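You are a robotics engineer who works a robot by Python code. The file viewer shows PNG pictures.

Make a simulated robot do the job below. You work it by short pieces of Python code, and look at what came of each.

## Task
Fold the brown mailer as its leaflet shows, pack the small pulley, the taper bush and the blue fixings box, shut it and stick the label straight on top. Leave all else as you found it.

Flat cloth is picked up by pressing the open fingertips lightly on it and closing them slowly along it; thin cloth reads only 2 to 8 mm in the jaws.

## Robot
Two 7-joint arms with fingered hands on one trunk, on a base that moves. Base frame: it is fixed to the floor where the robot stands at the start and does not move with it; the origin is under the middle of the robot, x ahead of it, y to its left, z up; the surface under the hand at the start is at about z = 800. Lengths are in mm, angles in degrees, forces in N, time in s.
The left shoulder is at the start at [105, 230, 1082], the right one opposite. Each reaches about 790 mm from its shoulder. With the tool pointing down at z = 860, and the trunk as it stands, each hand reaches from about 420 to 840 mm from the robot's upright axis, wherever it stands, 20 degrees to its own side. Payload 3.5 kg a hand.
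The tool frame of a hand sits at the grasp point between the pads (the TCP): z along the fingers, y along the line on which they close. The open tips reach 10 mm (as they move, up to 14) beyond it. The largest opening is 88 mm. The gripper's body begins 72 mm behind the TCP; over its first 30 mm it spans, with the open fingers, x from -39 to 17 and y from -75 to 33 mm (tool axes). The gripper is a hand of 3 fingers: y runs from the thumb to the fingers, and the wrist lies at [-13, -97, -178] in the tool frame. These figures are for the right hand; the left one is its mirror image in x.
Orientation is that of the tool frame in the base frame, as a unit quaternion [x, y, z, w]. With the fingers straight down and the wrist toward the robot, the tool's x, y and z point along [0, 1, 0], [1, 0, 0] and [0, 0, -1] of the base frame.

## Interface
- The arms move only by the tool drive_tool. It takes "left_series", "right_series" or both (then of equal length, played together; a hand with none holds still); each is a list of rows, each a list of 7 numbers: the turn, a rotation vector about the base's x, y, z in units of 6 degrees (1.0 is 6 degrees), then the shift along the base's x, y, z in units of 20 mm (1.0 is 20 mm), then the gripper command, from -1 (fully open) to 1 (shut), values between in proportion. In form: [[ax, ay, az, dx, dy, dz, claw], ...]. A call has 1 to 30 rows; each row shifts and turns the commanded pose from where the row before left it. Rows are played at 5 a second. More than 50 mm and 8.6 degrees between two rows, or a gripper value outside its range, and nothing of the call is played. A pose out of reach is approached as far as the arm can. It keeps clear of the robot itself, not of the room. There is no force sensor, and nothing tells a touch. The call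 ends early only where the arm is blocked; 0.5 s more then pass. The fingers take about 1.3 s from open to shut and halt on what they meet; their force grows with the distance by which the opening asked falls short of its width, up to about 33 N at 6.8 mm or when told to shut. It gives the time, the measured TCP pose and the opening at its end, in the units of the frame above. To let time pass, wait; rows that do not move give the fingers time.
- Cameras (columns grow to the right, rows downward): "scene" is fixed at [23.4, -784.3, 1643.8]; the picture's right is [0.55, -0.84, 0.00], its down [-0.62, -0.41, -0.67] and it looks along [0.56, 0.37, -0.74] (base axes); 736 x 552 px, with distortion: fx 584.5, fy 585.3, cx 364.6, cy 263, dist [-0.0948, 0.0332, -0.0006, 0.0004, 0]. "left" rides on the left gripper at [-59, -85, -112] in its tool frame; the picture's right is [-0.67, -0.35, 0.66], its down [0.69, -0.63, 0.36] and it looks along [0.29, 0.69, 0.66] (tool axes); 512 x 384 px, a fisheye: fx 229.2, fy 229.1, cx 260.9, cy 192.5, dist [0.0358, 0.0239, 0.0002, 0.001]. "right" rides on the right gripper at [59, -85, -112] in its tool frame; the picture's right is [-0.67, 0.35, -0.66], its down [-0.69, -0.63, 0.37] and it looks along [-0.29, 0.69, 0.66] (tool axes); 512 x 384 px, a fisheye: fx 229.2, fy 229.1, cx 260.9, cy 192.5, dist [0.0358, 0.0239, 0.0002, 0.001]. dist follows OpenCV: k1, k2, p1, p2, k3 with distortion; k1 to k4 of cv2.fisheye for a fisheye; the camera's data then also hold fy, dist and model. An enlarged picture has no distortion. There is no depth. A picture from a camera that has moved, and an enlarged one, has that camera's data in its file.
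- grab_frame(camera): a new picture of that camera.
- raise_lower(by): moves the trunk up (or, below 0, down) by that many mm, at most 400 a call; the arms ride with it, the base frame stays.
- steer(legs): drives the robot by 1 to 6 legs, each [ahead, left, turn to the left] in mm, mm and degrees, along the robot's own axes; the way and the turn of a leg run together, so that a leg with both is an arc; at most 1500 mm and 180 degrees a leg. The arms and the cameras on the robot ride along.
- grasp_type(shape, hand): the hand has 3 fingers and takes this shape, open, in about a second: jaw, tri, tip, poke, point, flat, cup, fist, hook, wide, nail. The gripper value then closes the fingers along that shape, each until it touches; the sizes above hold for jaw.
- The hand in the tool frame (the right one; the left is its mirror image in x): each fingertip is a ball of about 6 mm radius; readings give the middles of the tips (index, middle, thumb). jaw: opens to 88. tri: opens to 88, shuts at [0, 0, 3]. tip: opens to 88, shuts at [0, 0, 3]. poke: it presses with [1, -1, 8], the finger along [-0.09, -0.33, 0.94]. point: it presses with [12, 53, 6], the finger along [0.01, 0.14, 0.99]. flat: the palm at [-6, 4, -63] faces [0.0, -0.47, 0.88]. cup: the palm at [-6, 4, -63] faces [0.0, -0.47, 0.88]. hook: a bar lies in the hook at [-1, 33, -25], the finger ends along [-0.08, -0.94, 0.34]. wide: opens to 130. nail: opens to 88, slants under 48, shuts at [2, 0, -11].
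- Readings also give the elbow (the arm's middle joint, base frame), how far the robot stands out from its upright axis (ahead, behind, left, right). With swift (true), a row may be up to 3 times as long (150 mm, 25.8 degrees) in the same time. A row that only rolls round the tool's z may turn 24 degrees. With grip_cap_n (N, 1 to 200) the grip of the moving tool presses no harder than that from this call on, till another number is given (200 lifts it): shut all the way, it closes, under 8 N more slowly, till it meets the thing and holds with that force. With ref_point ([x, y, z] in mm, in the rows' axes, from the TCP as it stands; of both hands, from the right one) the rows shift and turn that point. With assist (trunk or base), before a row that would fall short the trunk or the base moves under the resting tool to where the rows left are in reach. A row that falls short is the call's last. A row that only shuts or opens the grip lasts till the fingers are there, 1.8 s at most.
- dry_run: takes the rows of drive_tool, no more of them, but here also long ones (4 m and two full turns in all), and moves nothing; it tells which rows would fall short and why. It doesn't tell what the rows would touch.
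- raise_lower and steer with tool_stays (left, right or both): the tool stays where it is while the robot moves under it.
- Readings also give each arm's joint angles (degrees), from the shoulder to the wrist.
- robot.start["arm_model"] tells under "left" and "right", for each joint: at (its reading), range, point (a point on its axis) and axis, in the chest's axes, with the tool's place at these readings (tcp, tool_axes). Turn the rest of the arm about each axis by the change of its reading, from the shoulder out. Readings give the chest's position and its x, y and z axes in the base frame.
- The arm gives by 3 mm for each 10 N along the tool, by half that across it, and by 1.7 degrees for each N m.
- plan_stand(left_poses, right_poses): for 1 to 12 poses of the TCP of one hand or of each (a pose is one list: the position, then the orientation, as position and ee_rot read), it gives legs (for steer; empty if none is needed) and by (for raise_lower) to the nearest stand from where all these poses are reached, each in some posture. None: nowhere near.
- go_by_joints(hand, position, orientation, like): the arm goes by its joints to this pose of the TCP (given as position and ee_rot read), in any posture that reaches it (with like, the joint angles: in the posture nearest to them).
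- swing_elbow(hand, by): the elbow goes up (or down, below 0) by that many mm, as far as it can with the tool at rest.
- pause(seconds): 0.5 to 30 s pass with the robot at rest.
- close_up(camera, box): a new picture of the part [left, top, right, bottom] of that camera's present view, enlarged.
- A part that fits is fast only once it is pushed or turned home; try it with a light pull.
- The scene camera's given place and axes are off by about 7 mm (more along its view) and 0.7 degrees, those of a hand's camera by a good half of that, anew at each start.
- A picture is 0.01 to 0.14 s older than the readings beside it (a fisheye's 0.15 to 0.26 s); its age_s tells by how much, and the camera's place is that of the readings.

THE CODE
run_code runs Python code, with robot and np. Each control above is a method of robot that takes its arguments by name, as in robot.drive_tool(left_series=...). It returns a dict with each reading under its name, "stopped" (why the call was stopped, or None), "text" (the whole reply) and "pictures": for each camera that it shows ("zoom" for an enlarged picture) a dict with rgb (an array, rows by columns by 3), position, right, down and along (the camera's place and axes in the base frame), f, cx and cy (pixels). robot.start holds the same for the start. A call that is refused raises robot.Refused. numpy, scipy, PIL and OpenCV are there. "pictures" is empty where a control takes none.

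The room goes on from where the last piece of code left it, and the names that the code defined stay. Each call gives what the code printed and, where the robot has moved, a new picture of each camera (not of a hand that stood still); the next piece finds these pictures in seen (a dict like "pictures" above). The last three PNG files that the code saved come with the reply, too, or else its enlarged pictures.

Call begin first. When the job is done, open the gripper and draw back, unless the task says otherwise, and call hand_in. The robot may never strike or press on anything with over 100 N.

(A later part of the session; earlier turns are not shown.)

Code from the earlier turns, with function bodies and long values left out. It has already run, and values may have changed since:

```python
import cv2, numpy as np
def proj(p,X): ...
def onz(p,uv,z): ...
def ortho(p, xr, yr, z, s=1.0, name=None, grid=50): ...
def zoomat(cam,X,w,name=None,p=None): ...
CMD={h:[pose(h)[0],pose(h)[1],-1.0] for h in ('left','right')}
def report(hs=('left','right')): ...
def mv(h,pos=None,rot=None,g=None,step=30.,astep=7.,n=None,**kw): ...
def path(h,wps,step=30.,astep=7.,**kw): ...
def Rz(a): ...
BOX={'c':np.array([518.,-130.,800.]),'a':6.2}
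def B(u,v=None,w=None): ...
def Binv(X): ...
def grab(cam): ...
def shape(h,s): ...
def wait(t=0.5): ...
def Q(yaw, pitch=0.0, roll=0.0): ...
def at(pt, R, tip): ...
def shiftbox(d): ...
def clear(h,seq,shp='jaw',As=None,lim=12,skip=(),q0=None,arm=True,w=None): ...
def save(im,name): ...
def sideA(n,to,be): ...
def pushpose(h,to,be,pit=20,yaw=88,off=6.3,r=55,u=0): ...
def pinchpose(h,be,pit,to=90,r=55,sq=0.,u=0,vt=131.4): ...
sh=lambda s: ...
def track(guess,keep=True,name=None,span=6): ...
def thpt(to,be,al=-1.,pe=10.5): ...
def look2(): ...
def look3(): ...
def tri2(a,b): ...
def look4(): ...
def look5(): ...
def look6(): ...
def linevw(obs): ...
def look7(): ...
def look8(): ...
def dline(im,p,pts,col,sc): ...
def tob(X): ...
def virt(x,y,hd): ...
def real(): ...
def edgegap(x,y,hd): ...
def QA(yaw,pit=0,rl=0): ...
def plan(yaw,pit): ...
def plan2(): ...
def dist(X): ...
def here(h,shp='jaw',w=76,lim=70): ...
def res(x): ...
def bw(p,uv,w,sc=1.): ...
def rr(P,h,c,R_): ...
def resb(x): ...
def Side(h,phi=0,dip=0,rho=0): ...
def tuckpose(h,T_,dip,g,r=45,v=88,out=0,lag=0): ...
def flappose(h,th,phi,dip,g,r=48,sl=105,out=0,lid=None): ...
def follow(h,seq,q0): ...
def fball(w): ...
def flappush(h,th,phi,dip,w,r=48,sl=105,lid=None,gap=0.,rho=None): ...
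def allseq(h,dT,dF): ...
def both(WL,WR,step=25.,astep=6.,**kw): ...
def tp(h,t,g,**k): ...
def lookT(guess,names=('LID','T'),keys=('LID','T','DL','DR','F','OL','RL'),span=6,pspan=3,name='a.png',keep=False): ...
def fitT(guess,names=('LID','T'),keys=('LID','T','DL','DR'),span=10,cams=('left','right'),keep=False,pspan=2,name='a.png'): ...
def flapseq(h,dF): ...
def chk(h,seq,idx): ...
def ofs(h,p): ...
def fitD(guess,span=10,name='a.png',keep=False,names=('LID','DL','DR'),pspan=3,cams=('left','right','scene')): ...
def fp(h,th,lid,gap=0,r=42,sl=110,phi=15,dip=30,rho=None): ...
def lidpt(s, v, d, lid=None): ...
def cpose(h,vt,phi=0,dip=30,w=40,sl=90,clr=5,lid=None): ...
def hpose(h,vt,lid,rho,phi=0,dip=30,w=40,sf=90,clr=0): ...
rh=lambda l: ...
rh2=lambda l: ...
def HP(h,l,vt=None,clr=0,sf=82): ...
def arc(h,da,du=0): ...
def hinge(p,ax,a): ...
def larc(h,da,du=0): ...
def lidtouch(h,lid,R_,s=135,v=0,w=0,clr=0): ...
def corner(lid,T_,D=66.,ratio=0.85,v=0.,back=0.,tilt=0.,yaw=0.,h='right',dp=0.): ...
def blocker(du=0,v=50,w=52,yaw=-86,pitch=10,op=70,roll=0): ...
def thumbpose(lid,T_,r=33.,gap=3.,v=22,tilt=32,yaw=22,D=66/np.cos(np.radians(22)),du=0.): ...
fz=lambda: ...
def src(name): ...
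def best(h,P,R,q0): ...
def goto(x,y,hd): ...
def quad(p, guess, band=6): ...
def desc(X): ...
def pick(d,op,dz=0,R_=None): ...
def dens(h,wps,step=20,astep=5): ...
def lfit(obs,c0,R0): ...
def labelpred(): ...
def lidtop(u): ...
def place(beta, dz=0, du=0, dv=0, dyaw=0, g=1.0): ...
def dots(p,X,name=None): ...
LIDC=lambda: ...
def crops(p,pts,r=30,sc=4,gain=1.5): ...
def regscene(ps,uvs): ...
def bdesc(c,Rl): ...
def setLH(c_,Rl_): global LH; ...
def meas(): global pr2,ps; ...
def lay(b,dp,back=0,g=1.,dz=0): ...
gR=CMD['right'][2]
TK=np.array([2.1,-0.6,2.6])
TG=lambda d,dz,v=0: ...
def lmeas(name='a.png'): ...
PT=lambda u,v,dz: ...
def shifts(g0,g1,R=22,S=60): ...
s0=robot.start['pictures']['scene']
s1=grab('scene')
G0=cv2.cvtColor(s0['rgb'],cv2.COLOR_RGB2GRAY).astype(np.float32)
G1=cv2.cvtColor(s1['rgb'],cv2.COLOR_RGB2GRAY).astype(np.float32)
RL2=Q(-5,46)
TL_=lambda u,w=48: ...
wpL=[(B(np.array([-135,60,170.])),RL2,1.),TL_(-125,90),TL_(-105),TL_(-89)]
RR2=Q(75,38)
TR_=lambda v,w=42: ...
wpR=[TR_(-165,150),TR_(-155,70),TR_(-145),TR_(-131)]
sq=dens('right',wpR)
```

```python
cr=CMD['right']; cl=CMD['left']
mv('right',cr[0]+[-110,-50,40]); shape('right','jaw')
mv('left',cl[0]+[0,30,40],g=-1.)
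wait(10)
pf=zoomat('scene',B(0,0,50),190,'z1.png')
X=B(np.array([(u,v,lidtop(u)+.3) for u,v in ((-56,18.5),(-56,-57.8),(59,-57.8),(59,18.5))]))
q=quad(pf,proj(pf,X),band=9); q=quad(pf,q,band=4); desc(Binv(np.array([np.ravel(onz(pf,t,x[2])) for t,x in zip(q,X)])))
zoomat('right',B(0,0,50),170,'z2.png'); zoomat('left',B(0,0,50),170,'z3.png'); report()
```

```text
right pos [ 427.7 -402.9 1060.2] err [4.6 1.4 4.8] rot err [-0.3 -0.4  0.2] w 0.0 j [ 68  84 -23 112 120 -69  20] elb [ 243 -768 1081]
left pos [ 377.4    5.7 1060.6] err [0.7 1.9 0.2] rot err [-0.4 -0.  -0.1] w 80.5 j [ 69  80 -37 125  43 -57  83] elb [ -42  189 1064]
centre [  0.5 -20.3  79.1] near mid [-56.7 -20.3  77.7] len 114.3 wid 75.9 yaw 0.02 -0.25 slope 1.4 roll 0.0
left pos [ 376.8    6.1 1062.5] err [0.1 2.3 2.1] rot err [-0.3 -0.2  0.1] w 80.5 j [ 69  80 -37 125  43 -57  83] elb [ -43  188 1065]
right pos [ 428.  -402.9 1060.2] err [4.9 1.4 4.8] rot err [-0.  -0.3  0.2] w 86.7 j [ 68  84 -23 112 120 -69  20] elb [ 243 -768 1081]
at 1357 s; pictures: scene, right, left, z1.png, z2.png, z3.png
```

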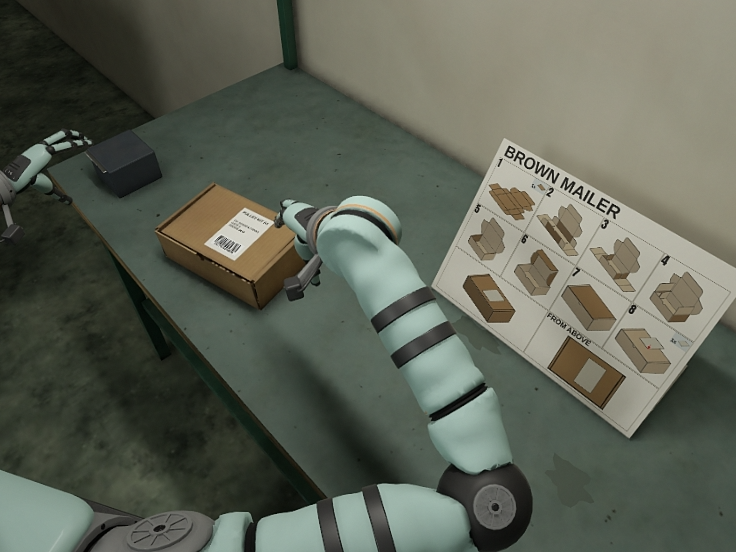

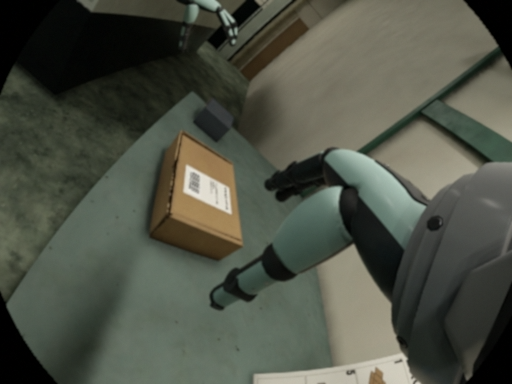

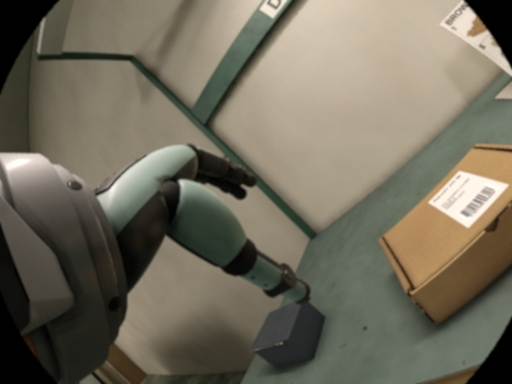

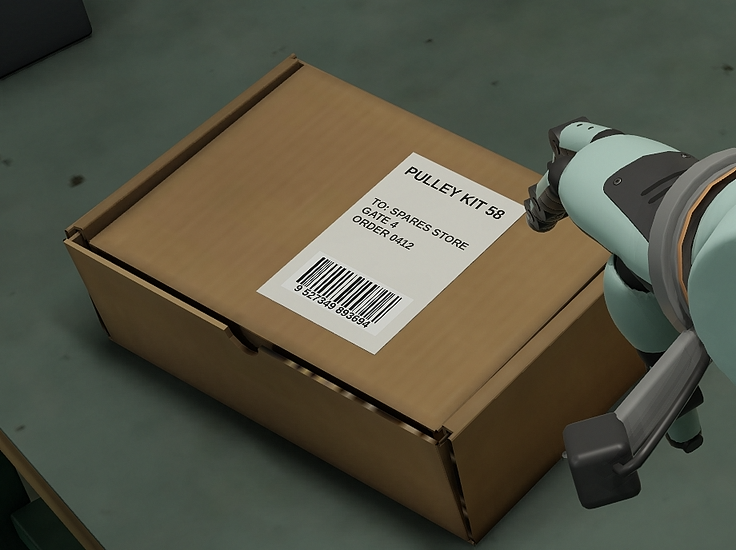

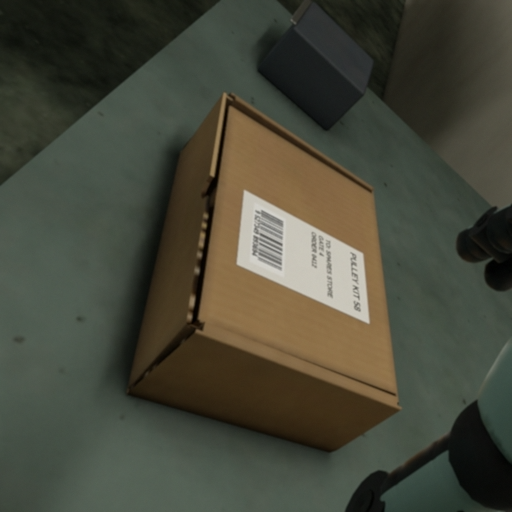

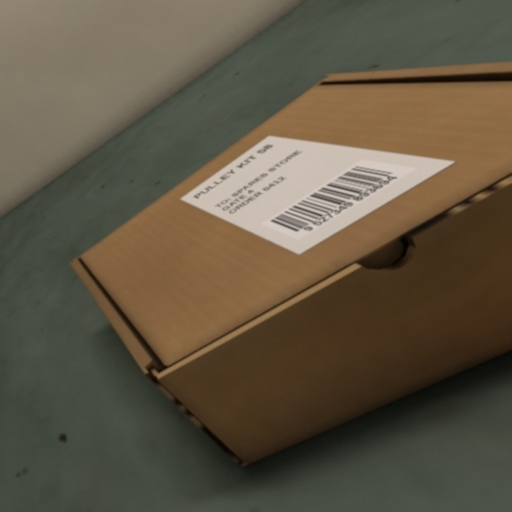

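Request:
hand_in()

```text
Handed in.
```

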